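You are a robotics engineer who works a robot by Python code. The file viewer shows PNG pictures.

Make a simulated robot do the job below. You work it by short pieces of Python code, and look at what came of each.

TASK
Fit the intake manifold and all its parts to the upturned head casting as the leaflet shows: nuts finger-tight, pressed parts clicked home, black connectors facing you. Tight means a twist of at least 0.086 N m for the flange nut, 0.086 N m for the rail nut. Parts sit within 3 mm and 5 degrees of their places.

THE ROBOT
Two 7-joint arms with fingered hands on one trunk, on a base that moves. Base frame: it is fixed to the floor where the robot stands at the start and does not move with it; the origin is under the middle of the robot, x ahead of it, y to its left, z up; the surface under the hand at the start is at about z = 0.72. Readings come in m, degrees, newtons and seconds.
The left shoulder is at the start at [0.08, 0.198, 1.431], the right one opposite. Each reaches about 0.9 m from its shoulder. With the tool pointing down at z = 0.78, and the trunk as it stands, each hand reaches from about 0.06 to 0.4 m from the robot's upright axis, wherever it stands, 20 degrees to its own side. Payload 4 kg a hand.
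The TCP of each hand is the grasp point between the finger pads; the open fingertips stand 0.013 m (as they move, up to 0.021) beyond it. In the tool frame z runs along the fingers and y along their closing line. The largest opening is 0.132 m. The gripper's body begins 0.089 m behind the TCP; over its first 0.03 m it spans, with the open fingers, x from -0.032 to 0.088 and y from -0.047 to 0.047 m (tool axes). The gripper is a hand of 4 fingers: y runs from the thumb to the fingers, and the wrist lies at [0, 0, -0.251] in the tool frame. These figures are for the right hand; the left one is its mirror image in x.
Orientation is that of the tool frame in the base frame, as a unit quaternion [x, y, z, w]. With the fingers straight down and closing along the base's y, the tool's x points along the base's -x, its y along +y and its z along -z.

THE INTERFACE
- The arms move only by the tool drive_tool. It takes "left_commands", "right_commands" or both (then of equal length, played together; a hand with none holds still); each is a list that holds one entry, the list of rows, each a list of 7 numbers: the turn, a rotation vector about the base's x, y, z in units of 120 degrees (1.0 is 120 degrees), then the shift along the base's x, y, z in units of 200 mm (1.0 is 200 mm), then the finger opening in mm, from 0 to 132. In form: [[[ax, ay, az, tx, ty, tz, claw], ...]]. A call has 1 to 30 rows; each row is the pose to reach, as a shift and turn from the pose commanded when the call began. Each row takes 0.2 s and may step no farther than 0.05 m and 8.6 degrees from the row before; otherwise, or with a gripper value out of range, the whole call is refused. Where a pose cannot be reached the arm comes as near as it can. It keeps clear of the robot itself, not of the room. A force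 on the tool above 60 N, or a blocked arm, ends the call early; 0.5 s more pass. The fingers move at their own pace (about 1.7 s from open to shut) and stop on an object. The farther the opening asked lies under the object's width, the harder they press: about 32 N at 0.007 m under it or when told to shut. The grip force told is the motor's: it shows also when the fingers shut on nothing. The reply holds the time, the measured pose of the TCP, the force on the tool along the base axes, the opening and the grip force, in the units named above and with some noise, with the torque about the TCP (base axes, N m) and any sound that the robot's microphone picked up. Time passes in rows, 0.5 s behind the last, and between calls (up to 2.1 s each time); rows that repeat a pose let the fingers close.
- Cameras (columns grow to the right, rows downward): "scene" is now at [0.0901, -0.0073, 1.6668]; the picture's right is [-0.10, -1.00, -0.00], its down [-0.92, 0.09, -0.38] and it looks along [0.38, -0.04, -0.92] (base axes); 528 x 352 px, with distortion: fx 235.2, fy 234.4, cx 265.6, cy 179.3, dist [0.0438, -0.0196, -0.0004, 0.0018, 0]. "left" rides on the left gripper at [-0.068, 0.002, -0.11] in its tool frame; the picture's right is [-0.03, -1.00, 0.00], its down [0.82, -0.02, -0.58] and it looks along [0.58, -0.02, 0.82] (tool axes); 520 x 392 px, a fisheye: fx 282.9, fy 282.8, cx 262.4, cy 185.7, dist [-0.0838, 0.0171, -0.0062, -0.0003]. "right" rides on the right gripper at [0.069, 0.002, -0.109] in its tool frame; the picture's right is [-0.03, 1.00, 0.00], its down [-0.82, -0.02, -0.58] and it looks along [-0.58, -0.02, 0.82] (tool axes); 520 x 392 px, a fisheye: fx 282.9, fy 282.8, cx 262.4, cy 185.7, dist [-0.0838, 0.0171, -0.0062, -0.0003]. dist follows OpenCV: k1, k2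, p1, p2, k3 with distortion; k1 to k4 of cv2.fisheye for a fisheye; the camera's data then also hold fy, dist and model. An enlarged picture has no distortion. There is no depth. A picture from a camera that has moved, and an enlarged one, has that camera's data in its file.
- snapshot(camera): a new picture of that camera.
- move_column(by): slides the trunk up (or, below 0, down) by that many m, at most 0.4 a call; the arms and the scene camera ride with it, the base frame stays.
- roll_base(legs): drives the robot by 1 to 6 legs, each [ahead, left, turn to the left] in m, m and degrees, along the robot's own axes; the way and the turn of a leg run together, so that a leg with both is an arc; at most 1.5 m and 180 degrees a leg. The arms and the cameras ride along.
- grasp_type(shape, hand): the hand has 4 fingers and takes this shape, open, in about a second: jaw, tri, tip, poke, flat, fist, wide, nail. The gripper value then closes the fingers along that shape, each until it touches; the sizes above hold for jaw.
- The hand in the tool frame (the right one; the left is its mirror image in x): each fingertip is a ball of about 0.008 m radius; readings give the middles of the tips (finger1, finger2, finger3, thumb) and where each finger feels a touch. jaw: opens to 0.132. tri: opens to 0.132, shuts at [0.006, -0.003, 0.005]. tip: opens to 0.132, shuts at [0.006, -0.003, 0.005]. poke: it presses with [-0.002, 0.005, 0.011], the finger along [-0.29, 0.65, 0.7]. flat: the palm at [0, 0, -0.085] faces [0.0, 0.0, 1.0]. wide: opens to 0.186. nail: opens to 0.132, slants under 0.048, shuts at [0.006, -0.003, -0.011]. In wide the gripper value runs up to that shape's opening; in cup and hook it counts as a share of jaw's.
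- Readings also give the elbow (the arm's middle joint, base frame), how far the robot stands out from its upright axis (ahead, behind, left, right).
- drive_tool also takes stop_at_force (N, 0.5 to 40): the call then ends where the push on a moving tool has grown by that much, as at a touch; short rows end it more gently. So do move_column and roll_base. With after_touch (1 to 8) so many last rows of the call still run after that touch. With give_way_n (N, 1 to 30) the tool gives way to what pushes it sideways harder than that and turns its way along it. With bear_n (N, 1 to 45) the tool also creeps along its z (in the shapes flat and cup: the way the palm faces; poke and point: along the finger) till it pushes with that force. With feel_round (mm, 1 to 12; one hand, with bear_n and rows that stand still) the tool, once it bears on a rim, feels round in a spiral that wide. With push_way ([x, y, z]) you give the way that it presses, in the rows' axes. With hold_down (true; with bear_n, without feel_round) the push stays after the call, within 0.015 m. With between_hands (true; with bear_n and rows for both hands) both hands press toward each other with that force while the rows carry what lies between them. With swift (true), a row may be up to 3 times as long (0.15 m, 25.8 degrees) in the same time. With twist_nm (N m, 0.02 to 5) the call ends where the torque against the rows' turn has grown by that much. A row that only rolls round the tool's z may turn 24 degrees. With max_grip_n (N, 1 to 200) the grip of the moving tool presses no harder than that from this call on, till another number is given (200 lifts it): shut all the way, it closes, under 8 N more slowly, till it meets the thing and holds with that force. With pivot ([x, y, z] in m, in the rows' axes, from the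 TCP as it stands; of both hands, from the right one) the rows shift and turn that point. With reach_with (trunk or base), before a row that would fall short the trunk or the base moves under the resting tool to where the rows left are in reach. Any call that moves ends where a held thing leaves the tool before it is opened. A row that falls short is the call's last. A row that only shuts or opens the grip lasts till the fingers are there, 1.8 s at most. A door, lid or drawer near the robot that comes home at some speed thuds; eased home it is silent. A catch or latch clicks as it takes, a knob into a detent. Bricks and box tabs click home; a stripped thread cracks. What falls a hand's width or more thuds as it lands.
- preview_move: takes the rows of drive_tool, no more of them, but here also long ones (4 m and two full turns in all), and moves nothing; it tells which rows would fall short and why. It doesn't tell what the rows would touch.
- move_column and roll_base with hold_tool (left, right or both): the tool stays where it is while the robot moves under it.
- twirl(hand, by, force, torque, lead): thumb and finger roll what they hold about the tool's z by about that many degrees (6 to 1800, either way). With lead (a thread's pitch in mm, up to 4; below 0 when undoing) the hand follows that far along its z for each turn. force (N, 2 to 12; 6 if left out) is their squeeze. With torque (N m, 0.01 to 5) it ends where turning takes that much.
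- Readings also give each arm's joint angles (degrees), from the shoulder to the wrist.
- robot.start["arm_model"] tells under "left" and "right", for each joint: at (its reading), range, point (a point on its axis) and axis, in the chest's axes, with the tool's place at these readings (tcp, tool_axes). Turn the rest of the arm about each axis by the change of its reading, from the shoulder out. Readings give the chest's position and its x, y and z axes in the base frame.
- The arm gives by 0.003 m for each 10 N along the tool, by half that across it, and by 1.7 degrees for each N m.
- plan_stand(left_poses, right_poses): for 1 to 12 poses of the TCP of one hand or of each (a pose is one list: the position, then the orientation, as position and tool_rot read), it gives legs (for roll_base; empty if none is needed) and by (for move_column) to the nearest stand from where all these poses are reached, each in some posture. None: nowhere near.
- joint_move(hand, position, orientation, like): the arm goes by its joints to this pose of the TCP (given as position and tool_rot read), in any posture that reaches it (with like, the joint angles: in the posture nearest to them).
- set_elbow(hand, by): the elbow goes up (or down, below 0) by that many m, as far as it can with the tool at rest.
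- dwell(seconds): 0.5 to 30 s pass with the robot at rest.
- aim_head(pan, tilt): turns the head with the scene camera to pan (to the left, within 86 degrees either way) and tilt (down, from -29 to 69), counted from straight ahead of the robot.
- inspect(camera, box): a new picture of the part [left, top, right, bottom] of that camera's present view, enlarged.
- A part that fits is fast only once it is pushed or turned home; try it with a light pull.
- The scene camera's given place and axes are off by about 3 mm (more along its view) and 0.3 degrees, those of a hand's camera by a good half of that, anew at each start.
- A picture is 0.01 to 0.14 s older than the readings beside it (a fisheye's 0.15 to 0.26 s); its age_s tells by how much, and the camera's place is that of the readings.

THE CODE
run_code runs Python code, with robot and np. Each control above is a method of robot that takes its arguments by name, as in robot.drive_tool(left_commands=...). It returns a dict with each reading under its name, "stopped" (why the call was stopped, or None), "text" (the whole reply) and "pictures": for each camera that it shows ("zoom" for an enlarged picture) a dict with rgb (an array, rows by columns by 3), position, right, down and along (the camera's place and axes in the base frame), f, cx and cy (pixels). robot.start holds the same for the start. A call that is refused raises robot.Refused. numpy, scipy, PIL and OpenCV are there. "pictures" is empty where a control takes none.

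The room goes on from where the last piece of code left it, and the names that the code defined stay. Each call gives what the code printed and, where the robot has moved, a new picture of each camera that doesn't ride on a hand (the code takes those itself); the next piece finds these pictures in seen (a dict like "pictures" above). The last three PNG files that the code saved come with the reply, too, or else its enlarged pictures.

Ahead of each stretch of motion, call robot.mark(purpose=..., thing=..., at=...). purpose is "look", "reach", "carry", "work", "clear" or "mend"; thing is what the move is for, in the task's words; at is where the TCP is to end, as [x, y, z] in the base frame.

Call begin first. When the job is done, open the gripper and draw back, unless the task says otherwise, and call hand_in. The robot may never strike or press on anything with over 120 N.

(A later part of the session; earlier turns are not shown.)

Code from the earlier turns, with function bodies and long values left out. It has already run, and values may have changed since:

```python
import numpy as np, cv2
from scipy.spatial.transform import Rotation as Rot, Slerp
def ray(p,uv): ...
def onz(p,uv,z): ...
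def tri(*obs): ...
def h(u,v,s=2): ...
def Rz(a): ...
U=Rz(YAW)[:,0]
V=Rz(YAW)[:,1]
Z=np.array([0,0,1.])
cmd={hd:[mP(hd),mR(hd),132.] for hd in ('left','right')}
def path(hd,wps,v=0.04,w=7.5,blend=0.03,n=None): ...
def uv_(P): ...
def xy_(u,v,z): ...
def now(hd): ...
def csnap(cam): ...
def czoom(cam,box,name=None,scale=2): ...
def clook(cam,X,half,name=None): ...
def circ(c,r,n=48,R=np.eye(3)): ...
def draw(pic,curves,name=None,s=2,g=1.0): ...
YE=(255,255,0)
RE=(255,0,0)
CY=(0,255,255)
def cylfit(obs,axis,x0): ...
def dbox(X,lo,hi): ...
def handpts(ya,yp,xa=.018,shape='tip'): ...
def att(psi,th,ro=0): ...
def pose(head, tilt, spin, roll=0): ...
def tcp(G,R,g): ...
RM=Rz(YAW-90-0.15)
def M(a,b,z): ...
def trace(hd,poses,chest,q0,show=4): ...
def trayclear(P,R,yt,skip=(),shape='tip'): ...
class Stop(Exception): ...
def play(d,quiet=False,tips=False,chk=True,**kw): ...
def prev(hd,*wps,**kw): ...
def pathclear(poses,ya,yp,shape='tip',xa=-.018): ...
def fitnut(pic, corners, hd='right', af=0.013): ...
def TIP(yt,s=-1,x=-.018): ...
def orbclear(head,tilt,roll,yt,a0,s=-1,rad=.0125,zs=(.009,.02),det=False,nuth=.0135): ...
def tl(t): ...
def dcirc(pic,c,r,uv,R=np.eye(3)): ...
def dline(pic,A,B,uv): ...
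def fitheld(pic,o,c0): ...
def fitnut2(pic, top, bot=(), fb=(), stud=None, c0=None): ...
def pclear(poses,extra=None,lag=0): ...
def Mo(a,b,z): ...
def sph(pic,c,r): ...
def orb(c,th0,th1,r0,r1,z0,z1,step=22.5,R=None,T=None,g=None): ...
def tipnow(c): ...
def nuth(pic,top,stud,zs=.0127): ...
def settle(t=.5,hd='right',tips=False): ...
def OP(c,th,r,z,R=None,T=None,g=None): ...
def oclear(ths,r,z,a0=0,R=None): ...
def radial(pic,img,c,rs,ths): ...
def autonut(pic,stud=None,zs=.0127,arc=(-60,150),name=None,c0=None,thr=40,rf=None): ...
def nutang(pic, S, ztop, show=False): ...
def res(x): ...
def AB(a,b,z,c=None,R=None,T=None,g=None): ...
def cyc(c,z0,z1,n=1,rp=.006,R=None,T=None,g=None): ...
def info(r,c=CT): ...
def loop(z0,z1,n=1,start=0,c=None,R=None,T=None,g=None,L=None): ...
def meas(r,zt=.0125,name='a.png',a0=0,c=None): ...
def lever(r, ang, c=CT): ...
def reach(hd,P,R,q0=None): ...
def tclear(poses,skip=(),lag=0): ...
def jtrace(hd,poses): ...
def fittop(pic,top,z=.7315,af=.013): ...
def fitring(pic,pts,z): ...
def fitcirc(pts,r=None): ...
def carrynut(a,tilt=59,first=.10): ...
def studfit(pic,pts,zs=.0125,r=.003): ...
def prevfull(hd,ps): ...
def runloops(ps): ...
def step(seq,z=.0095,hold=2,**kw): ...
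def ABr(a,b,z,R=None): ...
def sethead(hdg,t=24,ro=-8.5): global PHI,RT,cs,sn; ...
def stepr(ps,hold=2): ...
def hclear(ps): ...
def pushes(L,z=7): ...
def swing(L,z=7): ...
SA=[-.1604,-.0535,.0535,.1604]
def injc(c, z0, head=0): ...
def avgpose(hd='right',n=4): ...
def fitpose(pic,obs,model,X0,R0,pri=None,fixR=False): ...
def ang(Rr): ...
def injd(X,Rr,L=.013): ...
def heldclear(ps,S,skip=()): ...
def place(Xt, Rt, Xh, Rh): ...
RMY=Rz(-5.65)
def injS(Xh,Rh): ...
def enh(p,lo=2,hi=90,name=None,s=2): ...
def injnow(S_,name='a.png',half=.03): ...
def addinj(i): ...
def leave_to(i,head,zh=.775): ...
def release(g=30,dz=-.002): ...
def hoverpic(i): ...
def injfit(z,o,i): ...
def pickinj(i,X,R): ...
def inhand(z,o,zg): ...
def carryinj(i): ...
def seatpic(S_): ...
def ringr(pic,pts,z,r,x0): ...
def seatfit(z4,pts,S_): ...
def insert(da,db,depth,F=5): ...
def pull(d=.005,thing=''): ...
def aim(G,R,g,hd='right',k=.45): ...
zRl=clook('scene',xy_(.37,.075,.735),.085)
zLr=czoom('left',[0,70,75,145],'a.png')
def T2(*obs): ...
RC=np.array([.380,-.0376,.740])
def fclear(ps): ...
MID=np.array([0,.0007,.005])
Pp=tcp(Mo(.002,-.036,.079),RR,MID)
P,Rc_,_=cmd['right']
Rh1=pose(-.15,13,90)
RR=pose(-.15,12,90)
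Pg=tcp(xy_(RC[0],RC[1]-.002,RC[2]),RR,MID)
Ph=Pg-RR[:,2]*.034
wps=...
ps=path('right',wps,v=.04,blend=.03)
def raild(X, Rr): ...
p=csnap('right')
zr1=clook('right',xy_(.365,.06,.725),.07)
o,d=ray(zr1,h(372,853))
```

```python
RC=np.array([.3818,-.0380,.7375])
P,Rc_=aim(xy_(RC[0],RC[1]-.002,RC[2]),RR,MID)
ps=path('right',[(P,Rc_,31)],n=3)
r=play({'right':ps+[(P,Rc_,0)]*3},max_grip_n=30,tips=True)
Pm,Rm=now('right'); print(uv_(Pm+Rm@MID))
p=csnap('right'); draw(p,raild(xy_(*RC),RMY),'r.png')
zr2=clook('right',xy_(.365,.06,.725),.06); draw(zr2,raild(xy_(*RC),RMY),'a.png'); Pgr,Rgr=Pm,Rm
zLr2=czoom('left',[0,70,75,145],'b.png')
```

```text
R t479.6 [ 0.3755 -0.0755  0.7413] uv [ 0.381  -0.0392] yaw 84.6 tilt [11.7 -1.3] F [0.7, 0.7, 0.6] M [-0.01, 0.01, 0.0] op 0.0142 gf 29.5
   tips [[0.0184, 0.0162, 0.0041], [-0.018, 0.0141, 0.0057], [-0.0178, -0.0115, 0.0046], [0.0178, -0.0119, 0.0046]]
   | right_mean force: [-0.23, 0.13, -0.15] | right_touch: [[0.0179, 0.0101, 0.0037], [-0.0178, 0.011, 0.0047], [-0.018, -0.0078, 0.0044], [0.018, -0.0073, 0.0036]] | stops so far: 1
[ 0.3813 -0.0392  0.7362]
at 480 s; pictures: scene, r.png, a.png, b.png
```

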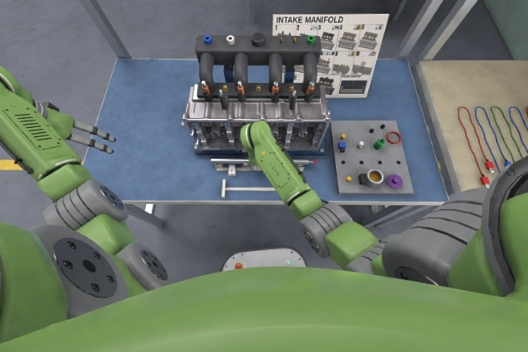

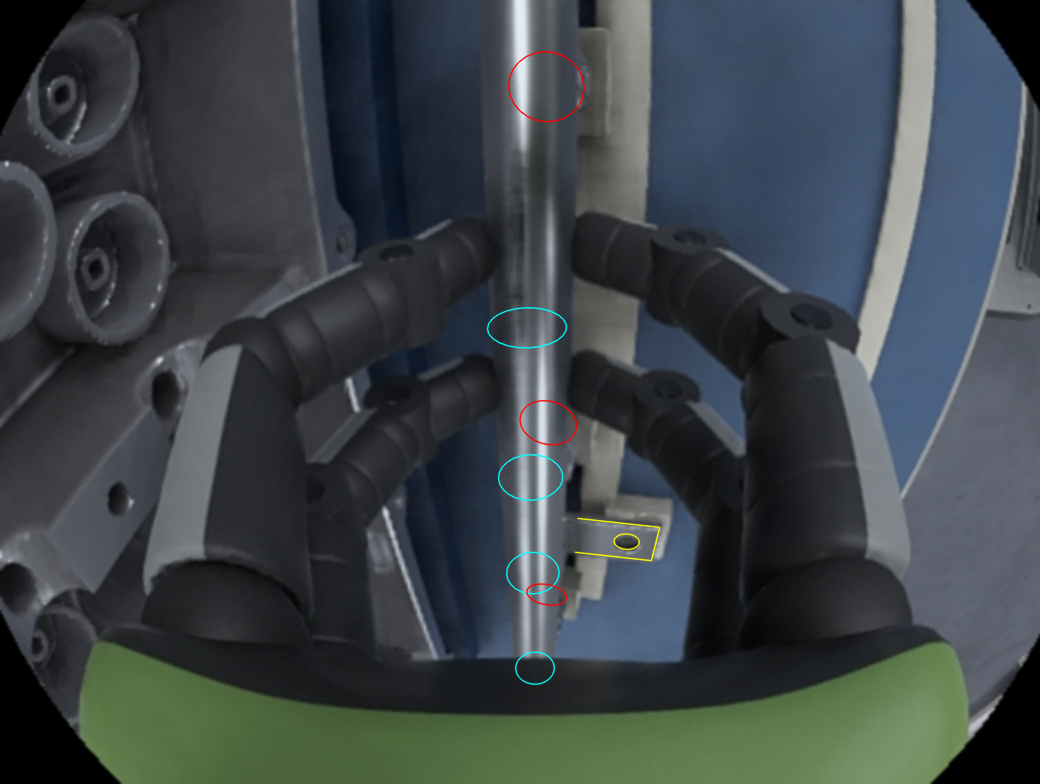

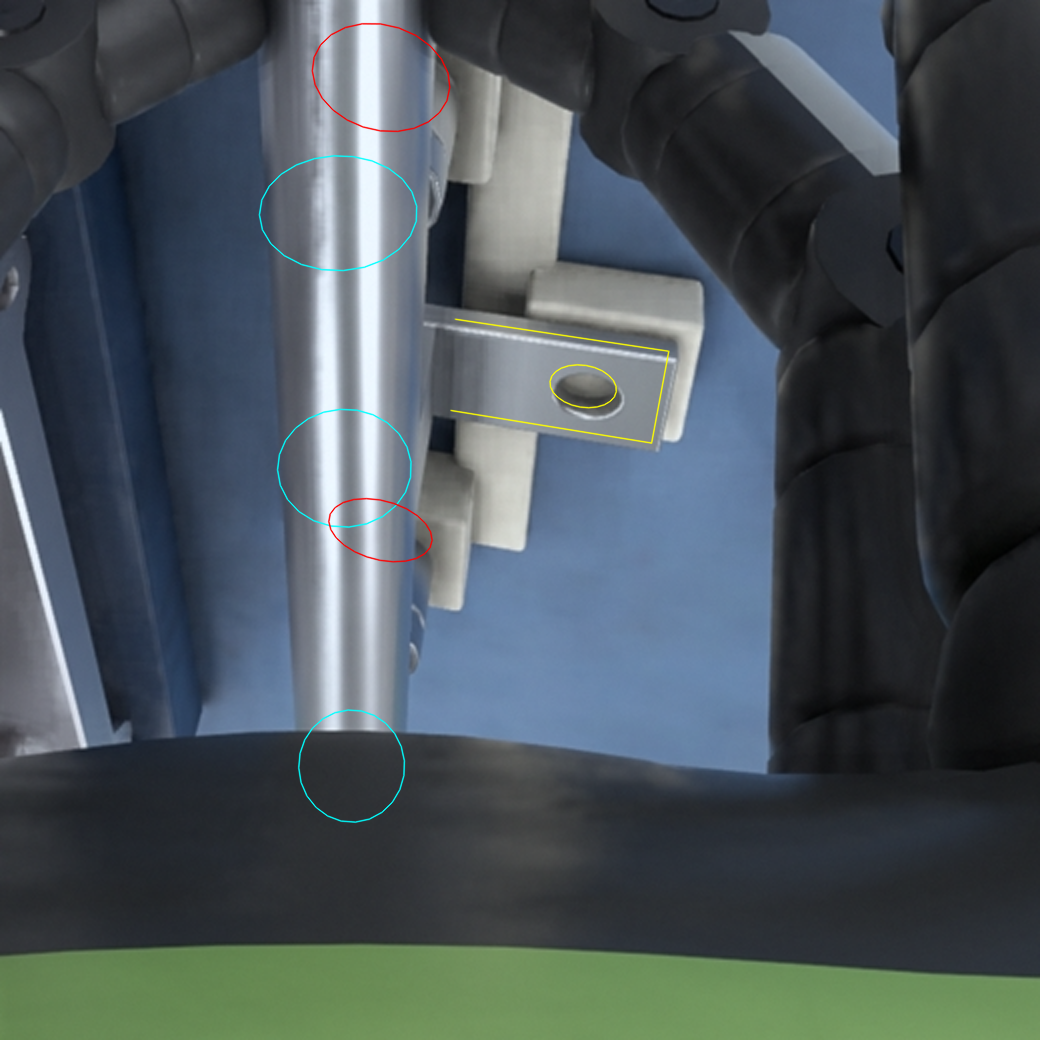

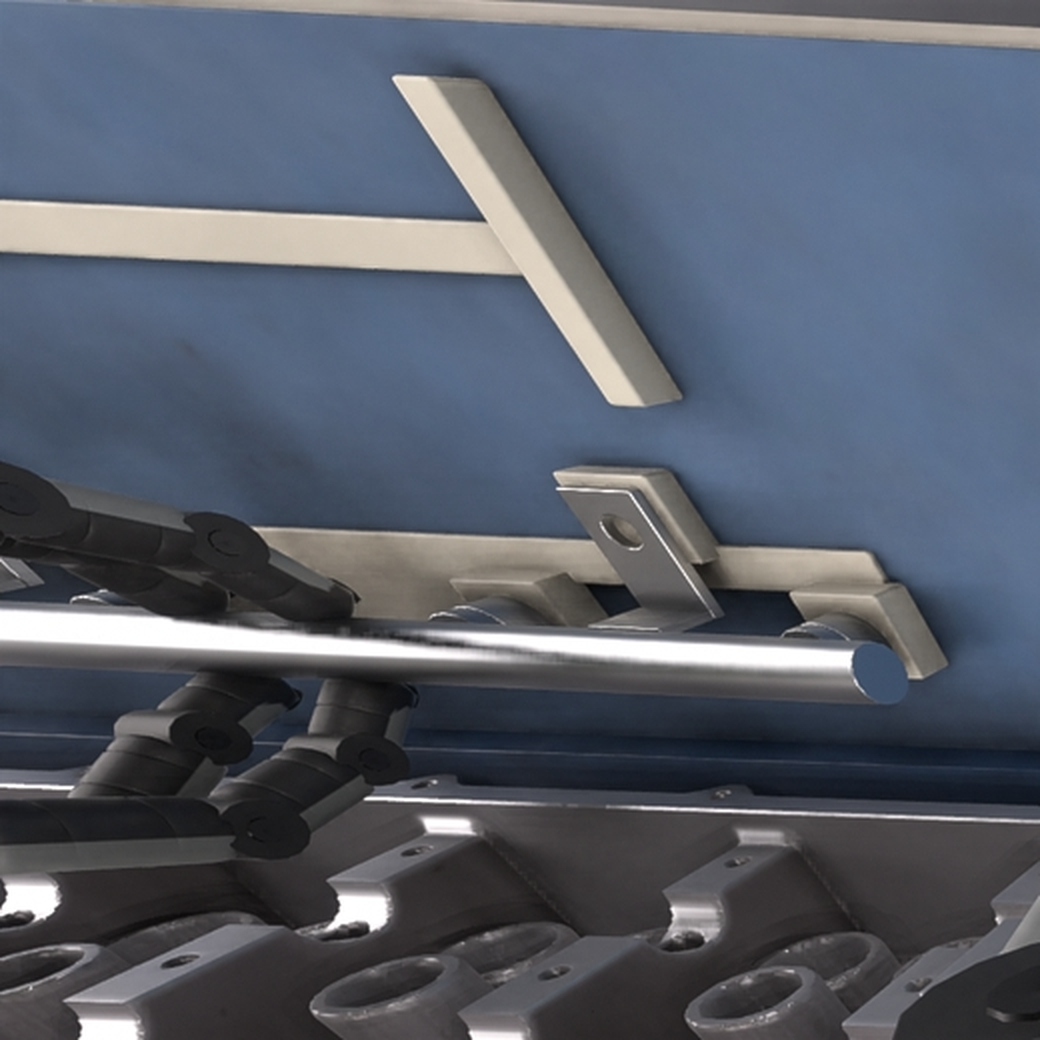

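```python
robot.mark(purpose='carry',thing='fuel rail',at=tcp(Mo(.002,-.036,.078),RR,MID).tolist())
P,Rc_,_=cmd['right']
r=play({'right':[(P+Z*d-U*e,Rc_,0) for d,e in ((.003,0),(.009,0),(.018,0),(.03,.002),(.042,.006),(.042,.006))]},tips=True)
Pm,Rm=now('right')
Xr=Rgr.T@(xy_(*RC)-Pgr); Rr_=Rgr.T@RMY
X=Pm+Rm@Xr; Rn=Rm@Rr_
zr3=clook('right',X+V*.1-U*.015-Z*.012,.06); draw(zr3,raild(X,Rn),'a.png')
zs3=clook('scene',X,.23); draw(zs3,raild(X,Rn),'b.png')
zLr3=clook('left',X+V*.13,.08); draw(zLr3,raild(X,Rn),'c.png')
```

```text
R t481.8 [ 0.37   -0.0751  0.7833] uv [ 0.3755 -0.0393] yaw 84.5 tilt [11.6 -1.3] F [1.2, 1.1, -3.3] M [0.01, -0.03, -0.01] op 0.0142 gf 29.6
   tips [[0.0184, 0.0162, 0.0041], [-0.018, 0.0141, 0.0057], [-0.0178, -0.0115, 0.0046], [0.0178, -0.0119, 0.0046]]
   | right_touch: [[0.0176, 0.0111, 0.0034], [-0.018, 0.0107, 0.0044], [-0.0184, -0.0084, 0.0044], [0.0183, -0.0067, 0.0046]] | stops so far: 1
at 482 s; pictures: scene, a.png, b.png, c.png
```

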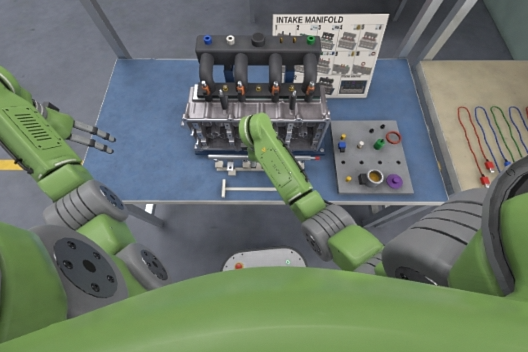

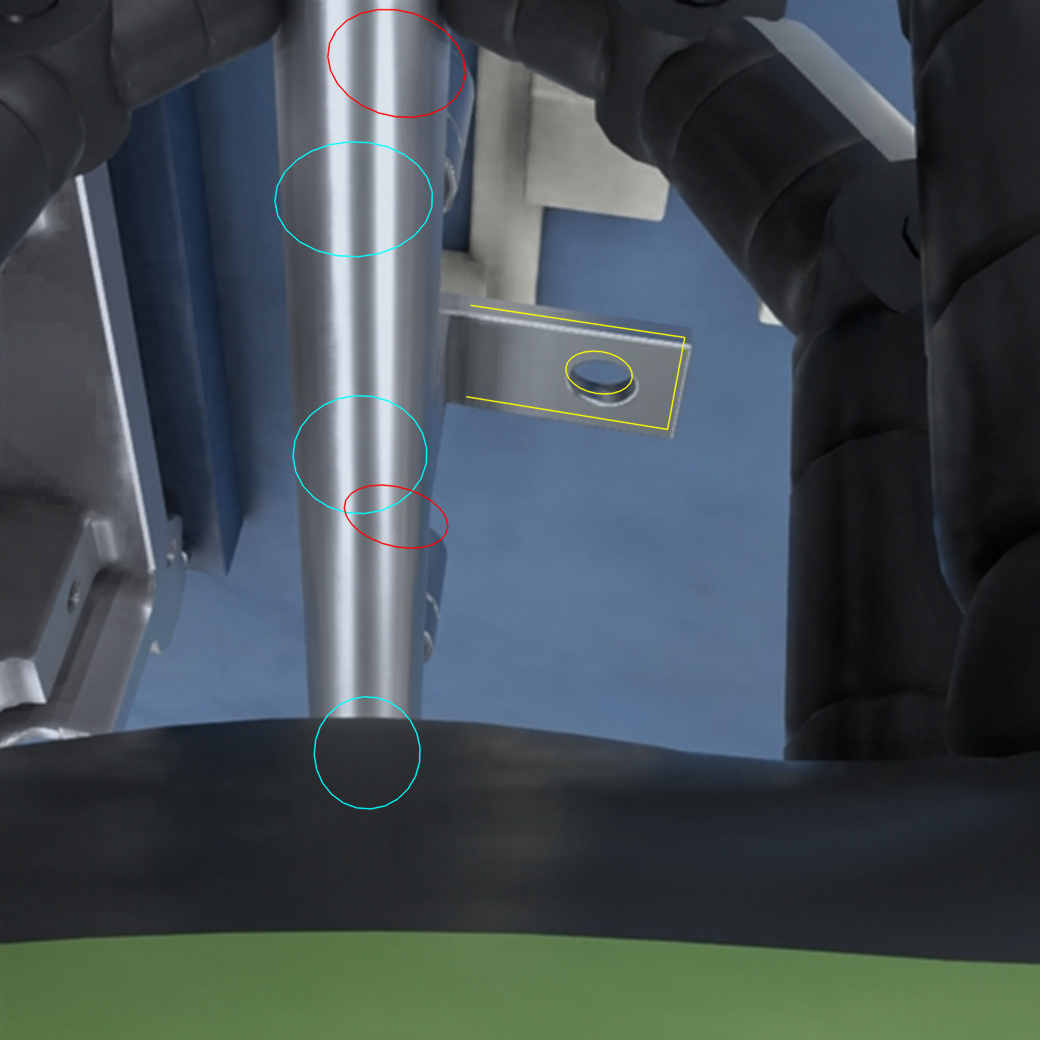

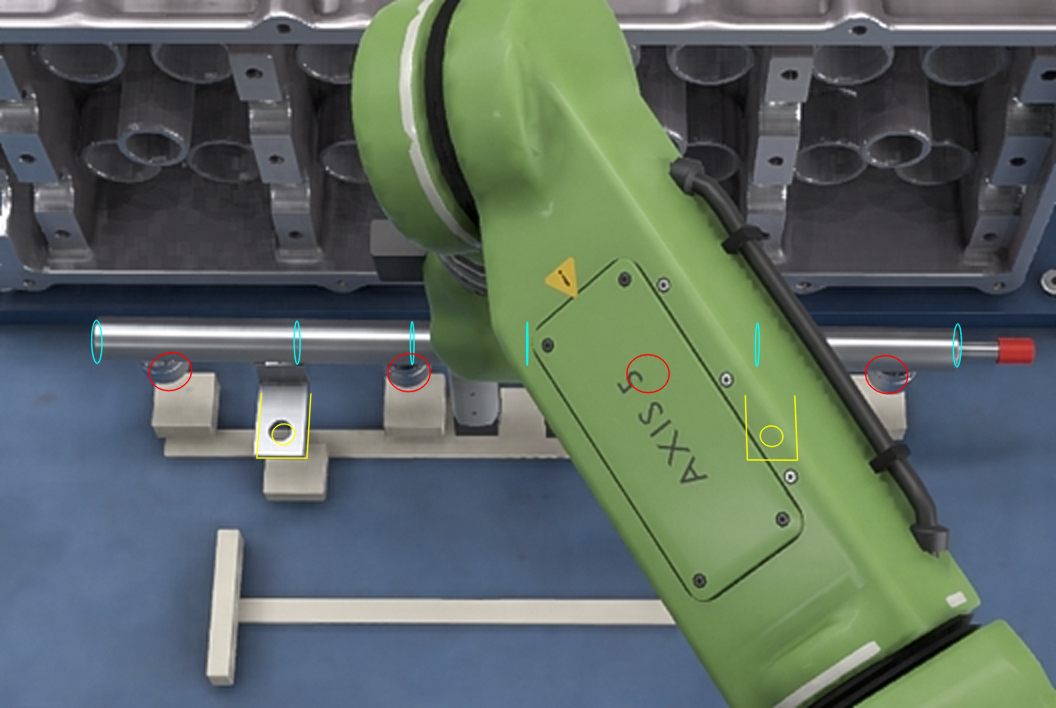

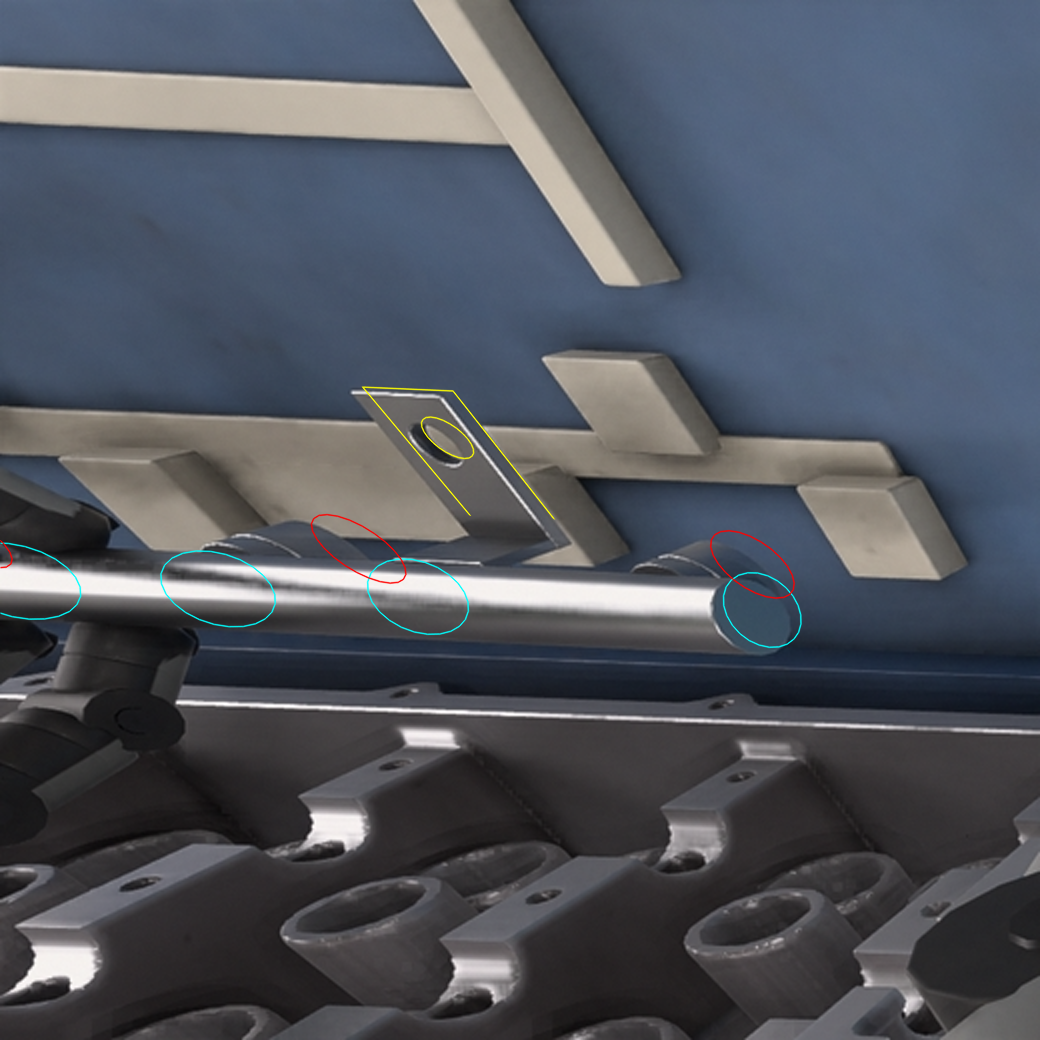

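```python
X=X-U*.0012; Rn=Rz(-.5)@Rn
Xr=Rm.T@(X-Pm); Rr_=Rm.T@Rn
RZ=.0785
def railS():
    p=[(0,y,0,.0098) for y in np.linspace(-.22,.187,40)]+[(0,y,-.018,.0095) for y in SA]+[(x,s*.1075+y,-.026,.002) for s in (1,-1) for x in (-.01,-.02,-.03,-.0435) for y in (-.011,0,.011)]
    p=np.array(p); return np.c_[p[:,:3]@Rr_.T+Xr,p[:,3]]
XT=Mo(.0008,-.036+.0013,RZ)
Pt,Rt=place(XT+Z*.023,RMY,Xr,Rr_)
P,Rc_,_=cmd['right']; u1,v1,z1_=uv_(Pt)
wps=[(xy_(.362,-.039,.88),Rc_),(xy_(.375,-.04,1.0),Rt),(xy_(.42,v1,1.07),Rt),(Pt+Z*.017-U*.004,Rt),(Pt,Rt)]
ps=path('right',wps,v=.036,blend=.025)
print(len(ps),pclear(ps),heldclear(ps,railS()),min(fclear(ps))); print([heldclear([q],railS()) for q in ps[-7:]]); print(np.round(jtrace('right',ps))[::2]); print(prevfull('right',ps))
```

```text
13 (21.0, (0, 'casting', 20)) (8.3, 12, 'post') 21.4
[(72.3, 0, 'casting'), (64.3, 0, 'post'), (59.3, 0, 'post'), (41.3, 0, 'post'), (25.7, 0, 'post'), (18.9, 0, 'post'), (8.3, 0, 'post')]
[[-27.  -9.  40.  70. 138. 111.  -4.   0.]
 [-27. -11.  47.  77. 128. 127. -14.   0.]
 [-27. -10.  55.  77. 116. 145. -28.   0.]
 [-26. -10.  71.  64. 106. 156. -40.   0.]
 [-23.   1.  77.  50. 102. 162. -48.   0.]
 [-20.  19.  61.  46. 108. 155. -44.   0.]
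 [-18.  24.  52.  48. 115. 148. -40.   0.]]
every row is in reach
right fingertips at the last pose, as now bent (base frame): [[0.483, -0.104, 1.042], [0.487, -0.068, 1.041], [0.513, -0.071, 1.048], [0.51, -0.107, 1.048]]
at 482 s; pictures: scene
```

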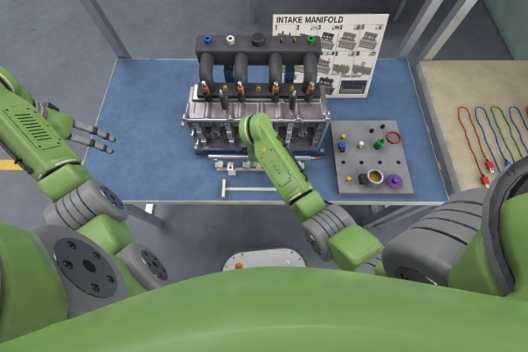

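```python
Rl=Rot.from_rotvec(-V*np.radians(6)).as_matrix()@Rt
wps=[(xy_(.364,-.039,.88),Rc_),(xy_(.38,-.04,1.0),Rl),(xy_(.425,v1,1.07),Rl),(Pt+Z*.017-U*.004,Rt),(Pt,Rt)]
ps=path('right',wps,v=.033,blend=.025); print(heldclear(ps,railS()),np.round(jtrace('right',ps))[:,5])
r=play({'right':ps+[ps[-1]]*2},tips=True)
def railpics():
    Pm,Rm=now('right'); X=Pm+Rm@Xr; Rn=Rm@Rr_
    print('rail',np.round((X-XT)@RM*1e3,1),np.round(np.degrees(Rot.from_matrix(RMY.T@Rn).as_rotvec()),2))
    a=clook('right',Mo(-.11,-.055,.065),.04,'a.png'); b=clook('scene',Mo(-.13,-.05,.07),.07,'b.png'); c=clook('left',Mo(-.15,-.045,.07),.05,'c.png')
    return a,b,c,X,Rn
ra,rb,rc,X,Rn=railpics()
```

```text
(8.3, 13, 'post') [110. 118. 126. 132. 138. 145. 149. 153. 156. 157. 157. 155. 152. 149.]
R t485.1 [ 0.4976 -0.0874  1.0498] uv [ 0.5037 -0.0393] yaw 85.2 tilt [11.3 -1.5] F [-0.8, -0.3, -3.5] M [-0.01, -0.02, 0.01] op 0.0143 gf 30.0
   tips [[0.0184, 0.0162, 0.0041], [-0.018, 0.0141, 0.0057], [-0.0178, -0.0115, 0.0046], [0.0178, -0.0119, 0.0046]]
   | right_mean force: [0.32, 0.01, -3.33] | right_touch: [[0.018, 0.0114, 0.0039], [-0.0184, 0.0111, 0.0053], [-0.0177, -0.0081, 0.0044], [0.0178, -0.0069, 0.0042]] | stops so far: 1
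rail [-3.  -1.3 23.2] [-0.37  0.34  0.07]
at 485 s; pictures: scene, a.png, b.png, c.png
```

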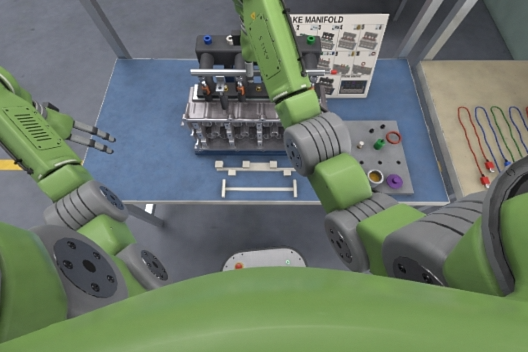

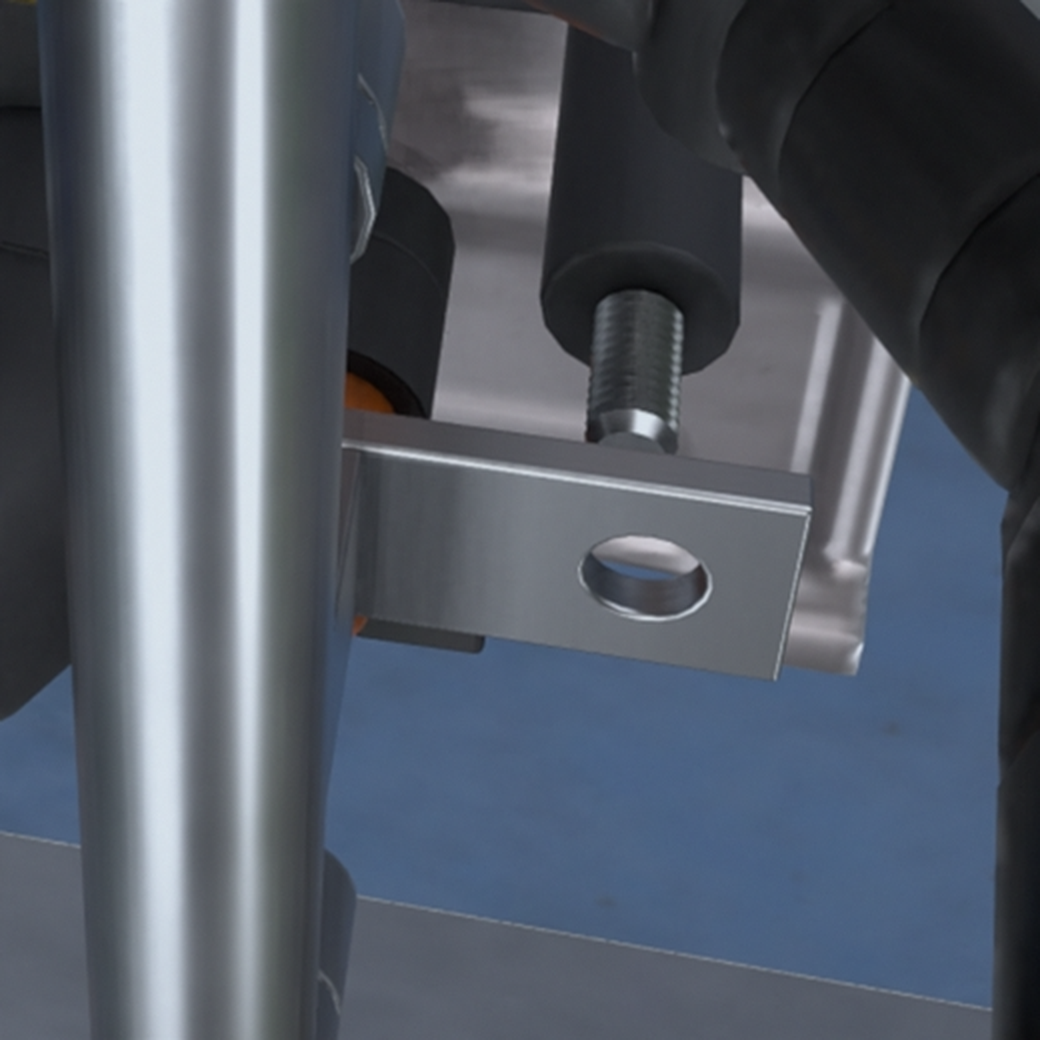

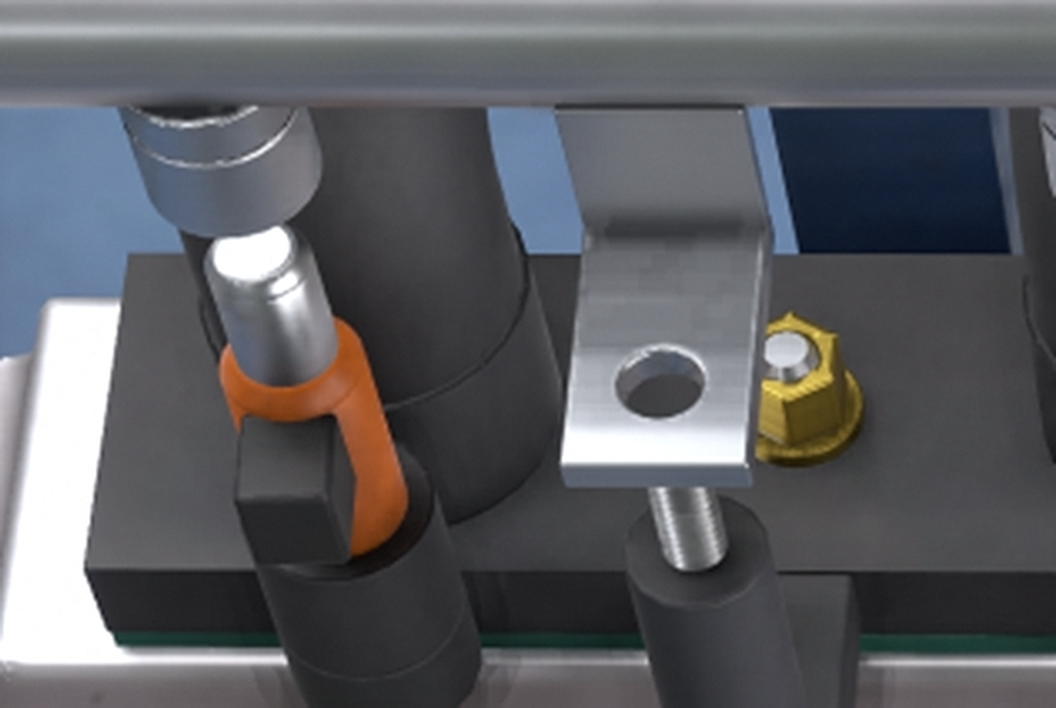

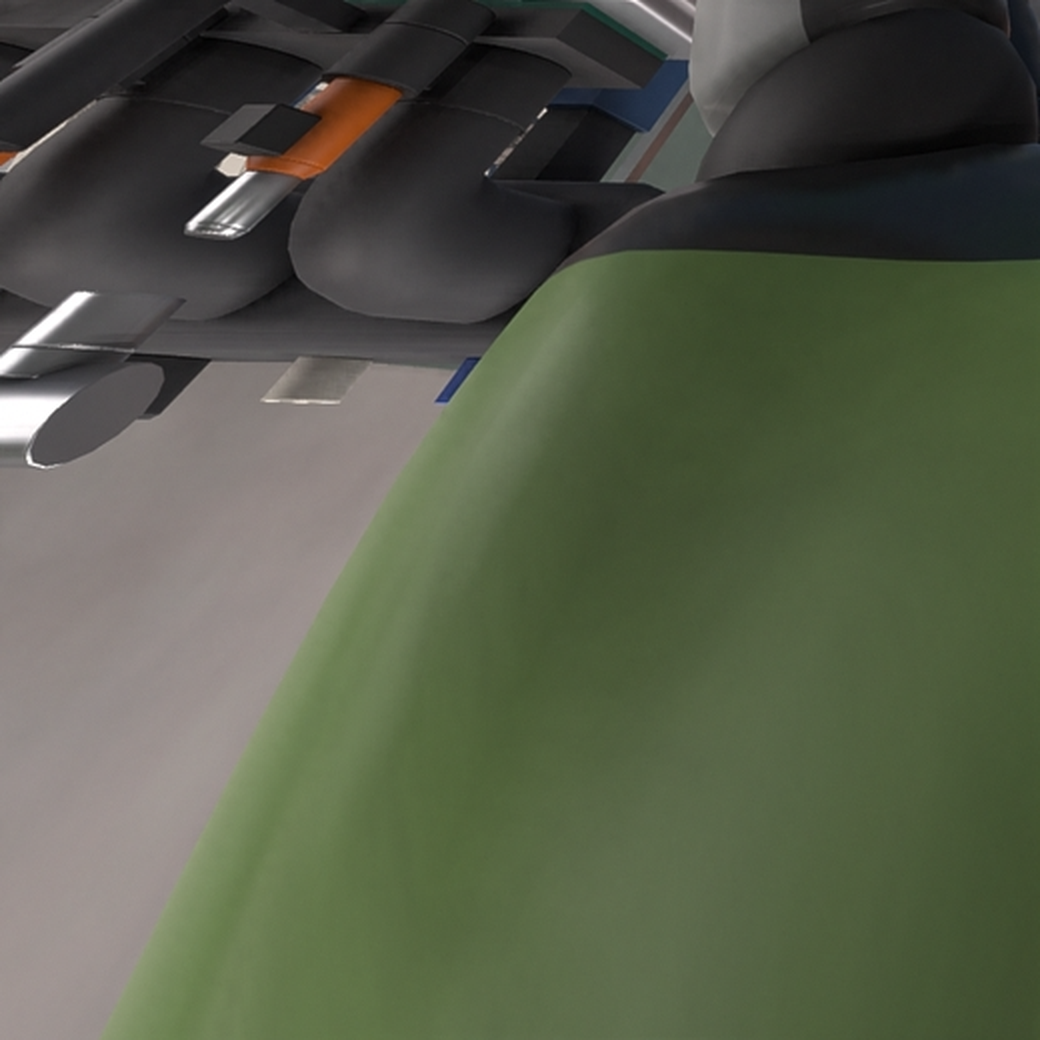

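```python
def TM(*obs):
    X,e=tri(*[(p,h(*q)) for p,q in obs]); return np.round((X-Mo(0,0,0))@RM*1e3,1),e
print('hole',*TM((ra,(645,576)),(rb,(660,381))))
print('shoulder',*TM((ra,(640,312)),(rb,(697,550))))
print('cup bottom',*TM((rc,(130,295)),(rb,(236,180))),'inj top',*TM((rc,(210,233)),(rb,(252,255))))
print('corner',*TM((ra,(810,511)),(rb,(747,464))),*TM((ra,(777,679)),(rb,(561,464))))
rd=clook('scene',Mo(.18,-.04,.08),.07,'a.png'); re_=clook('right',Mo(.05,-.05,.065),.035,'b.png'); rf=clook('scene',Mo(0,-.04,.08),.24,'c.png')
```

```text
hole [-109.1  -67.7   78.9] [1.3, 1.3]
shoulder [-110.   -66.    49.4] [1.2, 1.2]
cup bottom [-162.7  -35.5   79. ] [0.42, 0.42] inj top [-164.3  -33.5   64.6] [0.01, 0.01]
corner [-98.3 -79.5  78.6] [1.13, 1.13] [-119.9  -79.6   78.5] [1.2, 1.2]
at 485 s; pictures: a.png, b.png, c.png
```

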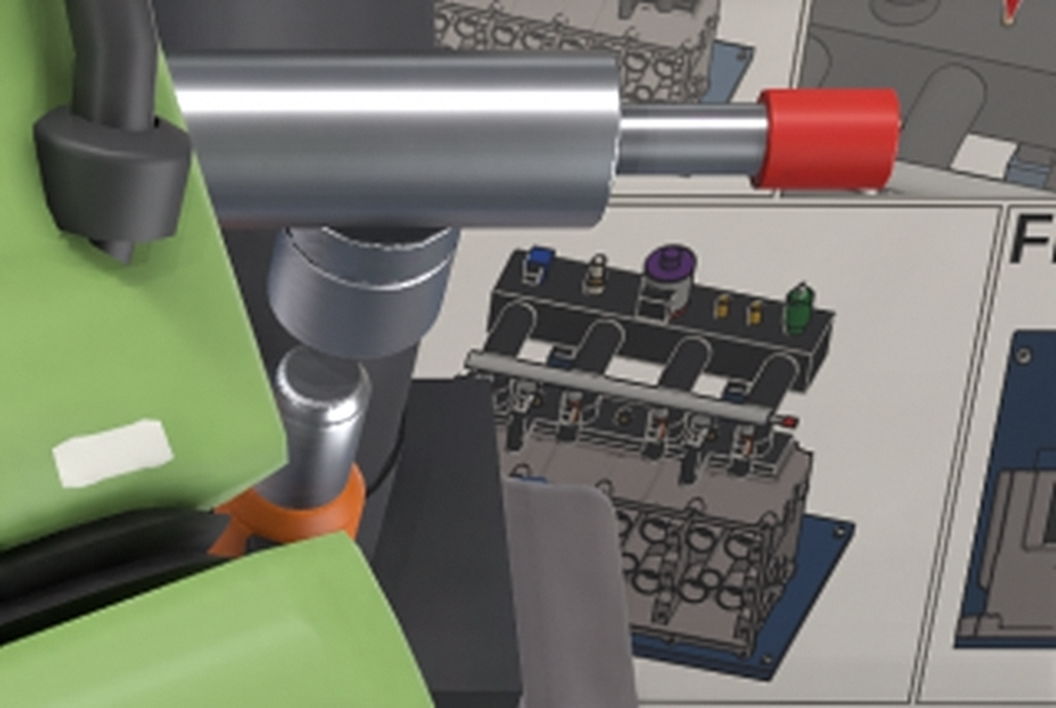

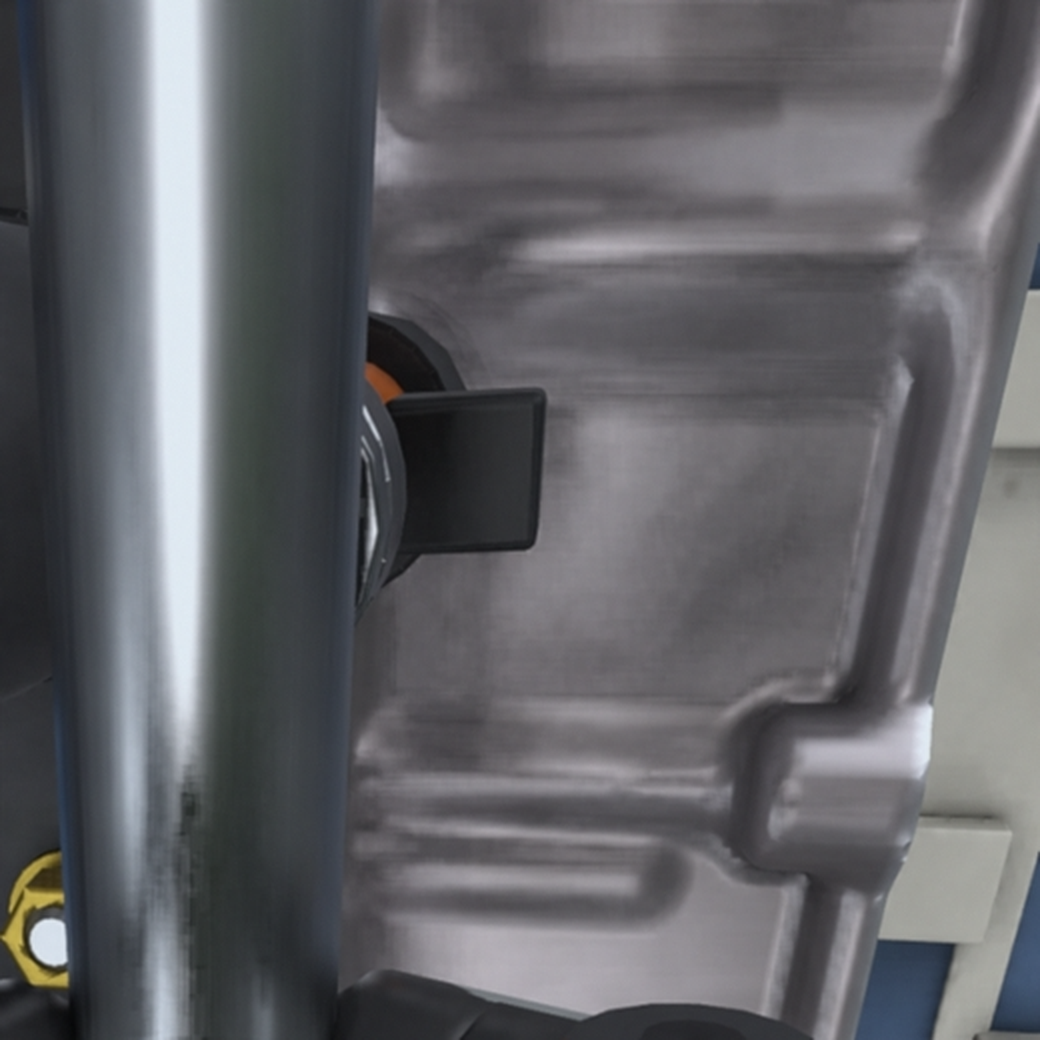

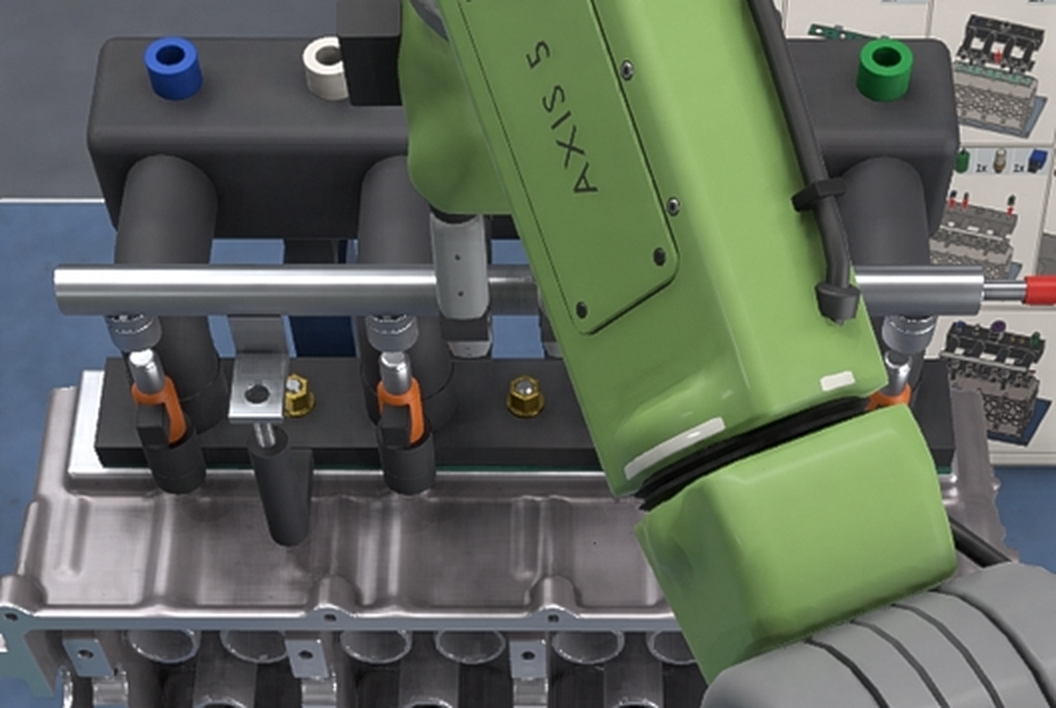

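```python
def onM(p,q,z): return np.round((onz(p,h(*q),Mo(0,0,z)[2])-Mo(0,0,0))@RM*1e3,1)
for z in (.1017,):
    print('tube near',(onM(re_,(45,470),z)+onM(re_,(362,470),z))/2,(onM(re_,(21,30),z)+onM(re_,(377,30),z))/2,(onM(re_,(72,980),z)+onM(re_,(338,980),z))/2)
    print('tube far',(onM(ra,(41,20),z)+onM(ra,(358,20),z))/2,(onM(ra,(77,800),z)+onM(ra,(325,800),z))/2,(onM(ra,(91,1030),z)+onM(ra,(316,1030),z))/2)
print('con near',onM(re_,(545,393),.0446),onM(re_,(535,547),.0446),'con far',onM(ra,(483,652),.0446),'shoulder',onM(ra,(640,312),.0506),'hole',onM(ra,(645,576),.0789),'stud',onM(re_,(52,940),.0128))
print('scene: cupL',onM(rb,(240,236),.079),'topL',onM(rb,(252,255),.0646),'cupR',onM(rd,(355,358),.079),'topR',onM(rd,(320,376),.0646))
print('scene tube',(onM(rf,(70,265),.1017)+onM(rf,(70,314),.1017))/2,(onM(rf,(970,267),.1017)+onM(rf,(970,316),.1017))/2)
print((cmd['right'][0]-now('right')[0])@RM*1e3)
```

```text
tube near [ 56.95 -36.35 101.7 ] [ 76.95 -36.2  101.7 ] [ 25.95 -36.35 101.7 ]
tube far [-34.35 -36.25 101.7 ] [-113.1  -36.2  101.7] [-146.05  -36.3   101.7 ]
con near [ 58.7 -55.1  44.6] [ 47.2 -55.5  44.6] con far [-167.5  -55.6   44.6] shoulder [-107.2  -66.5   50.6] hole [-107.3  -68.3   78.9] stud [-0.7  0.6 12.8]
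scene: cupL [-161.1  -44.6   79. ] topL [-164.3  -33.5   64.6] cupR [159.2 -44.2  79. ] topR [158.5 -32.9  64.6]
scene tube [-184.3  -33.8  101.7] [181.05 -33.5  101.7 ]
[ 3.0514  1.2749 -0.2287]
at 485 s; pictures: none, as the robot has not moved
```

```python
P,Rc_,_=cmd['right']; P2=P+RM@np.array([-.0027,.0011,-.0115])
r=play({'right':[((P+P2)/2,Rc_,0)]+[(P2,Rc_,0)]*3})
ra,rb,rc,X,Rn=railpics()
```

```text
R t486.4 [ 0.5007 -0.0869  1.0371] uv [ 0.5067 -0.0385] yaw 85.2 tilt [11.4 -1.5] F [0.3, 0.1, -4.3] M [0.04, 0.03, -0.03] op 0.0131 gf 29.8
   | right_mean force: [-0.35, -0.03, -3.97] | right_touch: [[0.0184, 0.0105, 0.0026], [-0.0178, 0.0098, 0.0034], [-0.018, -0.009, 0.0036], [0.0181, -0.0078, 0.0033]] | stops so far: 1
rail [-3.8  1.7 10.6] [-0.38  0.24  0.06]
at 486 s; pictures: scene, a.png, b.png, c.png
```

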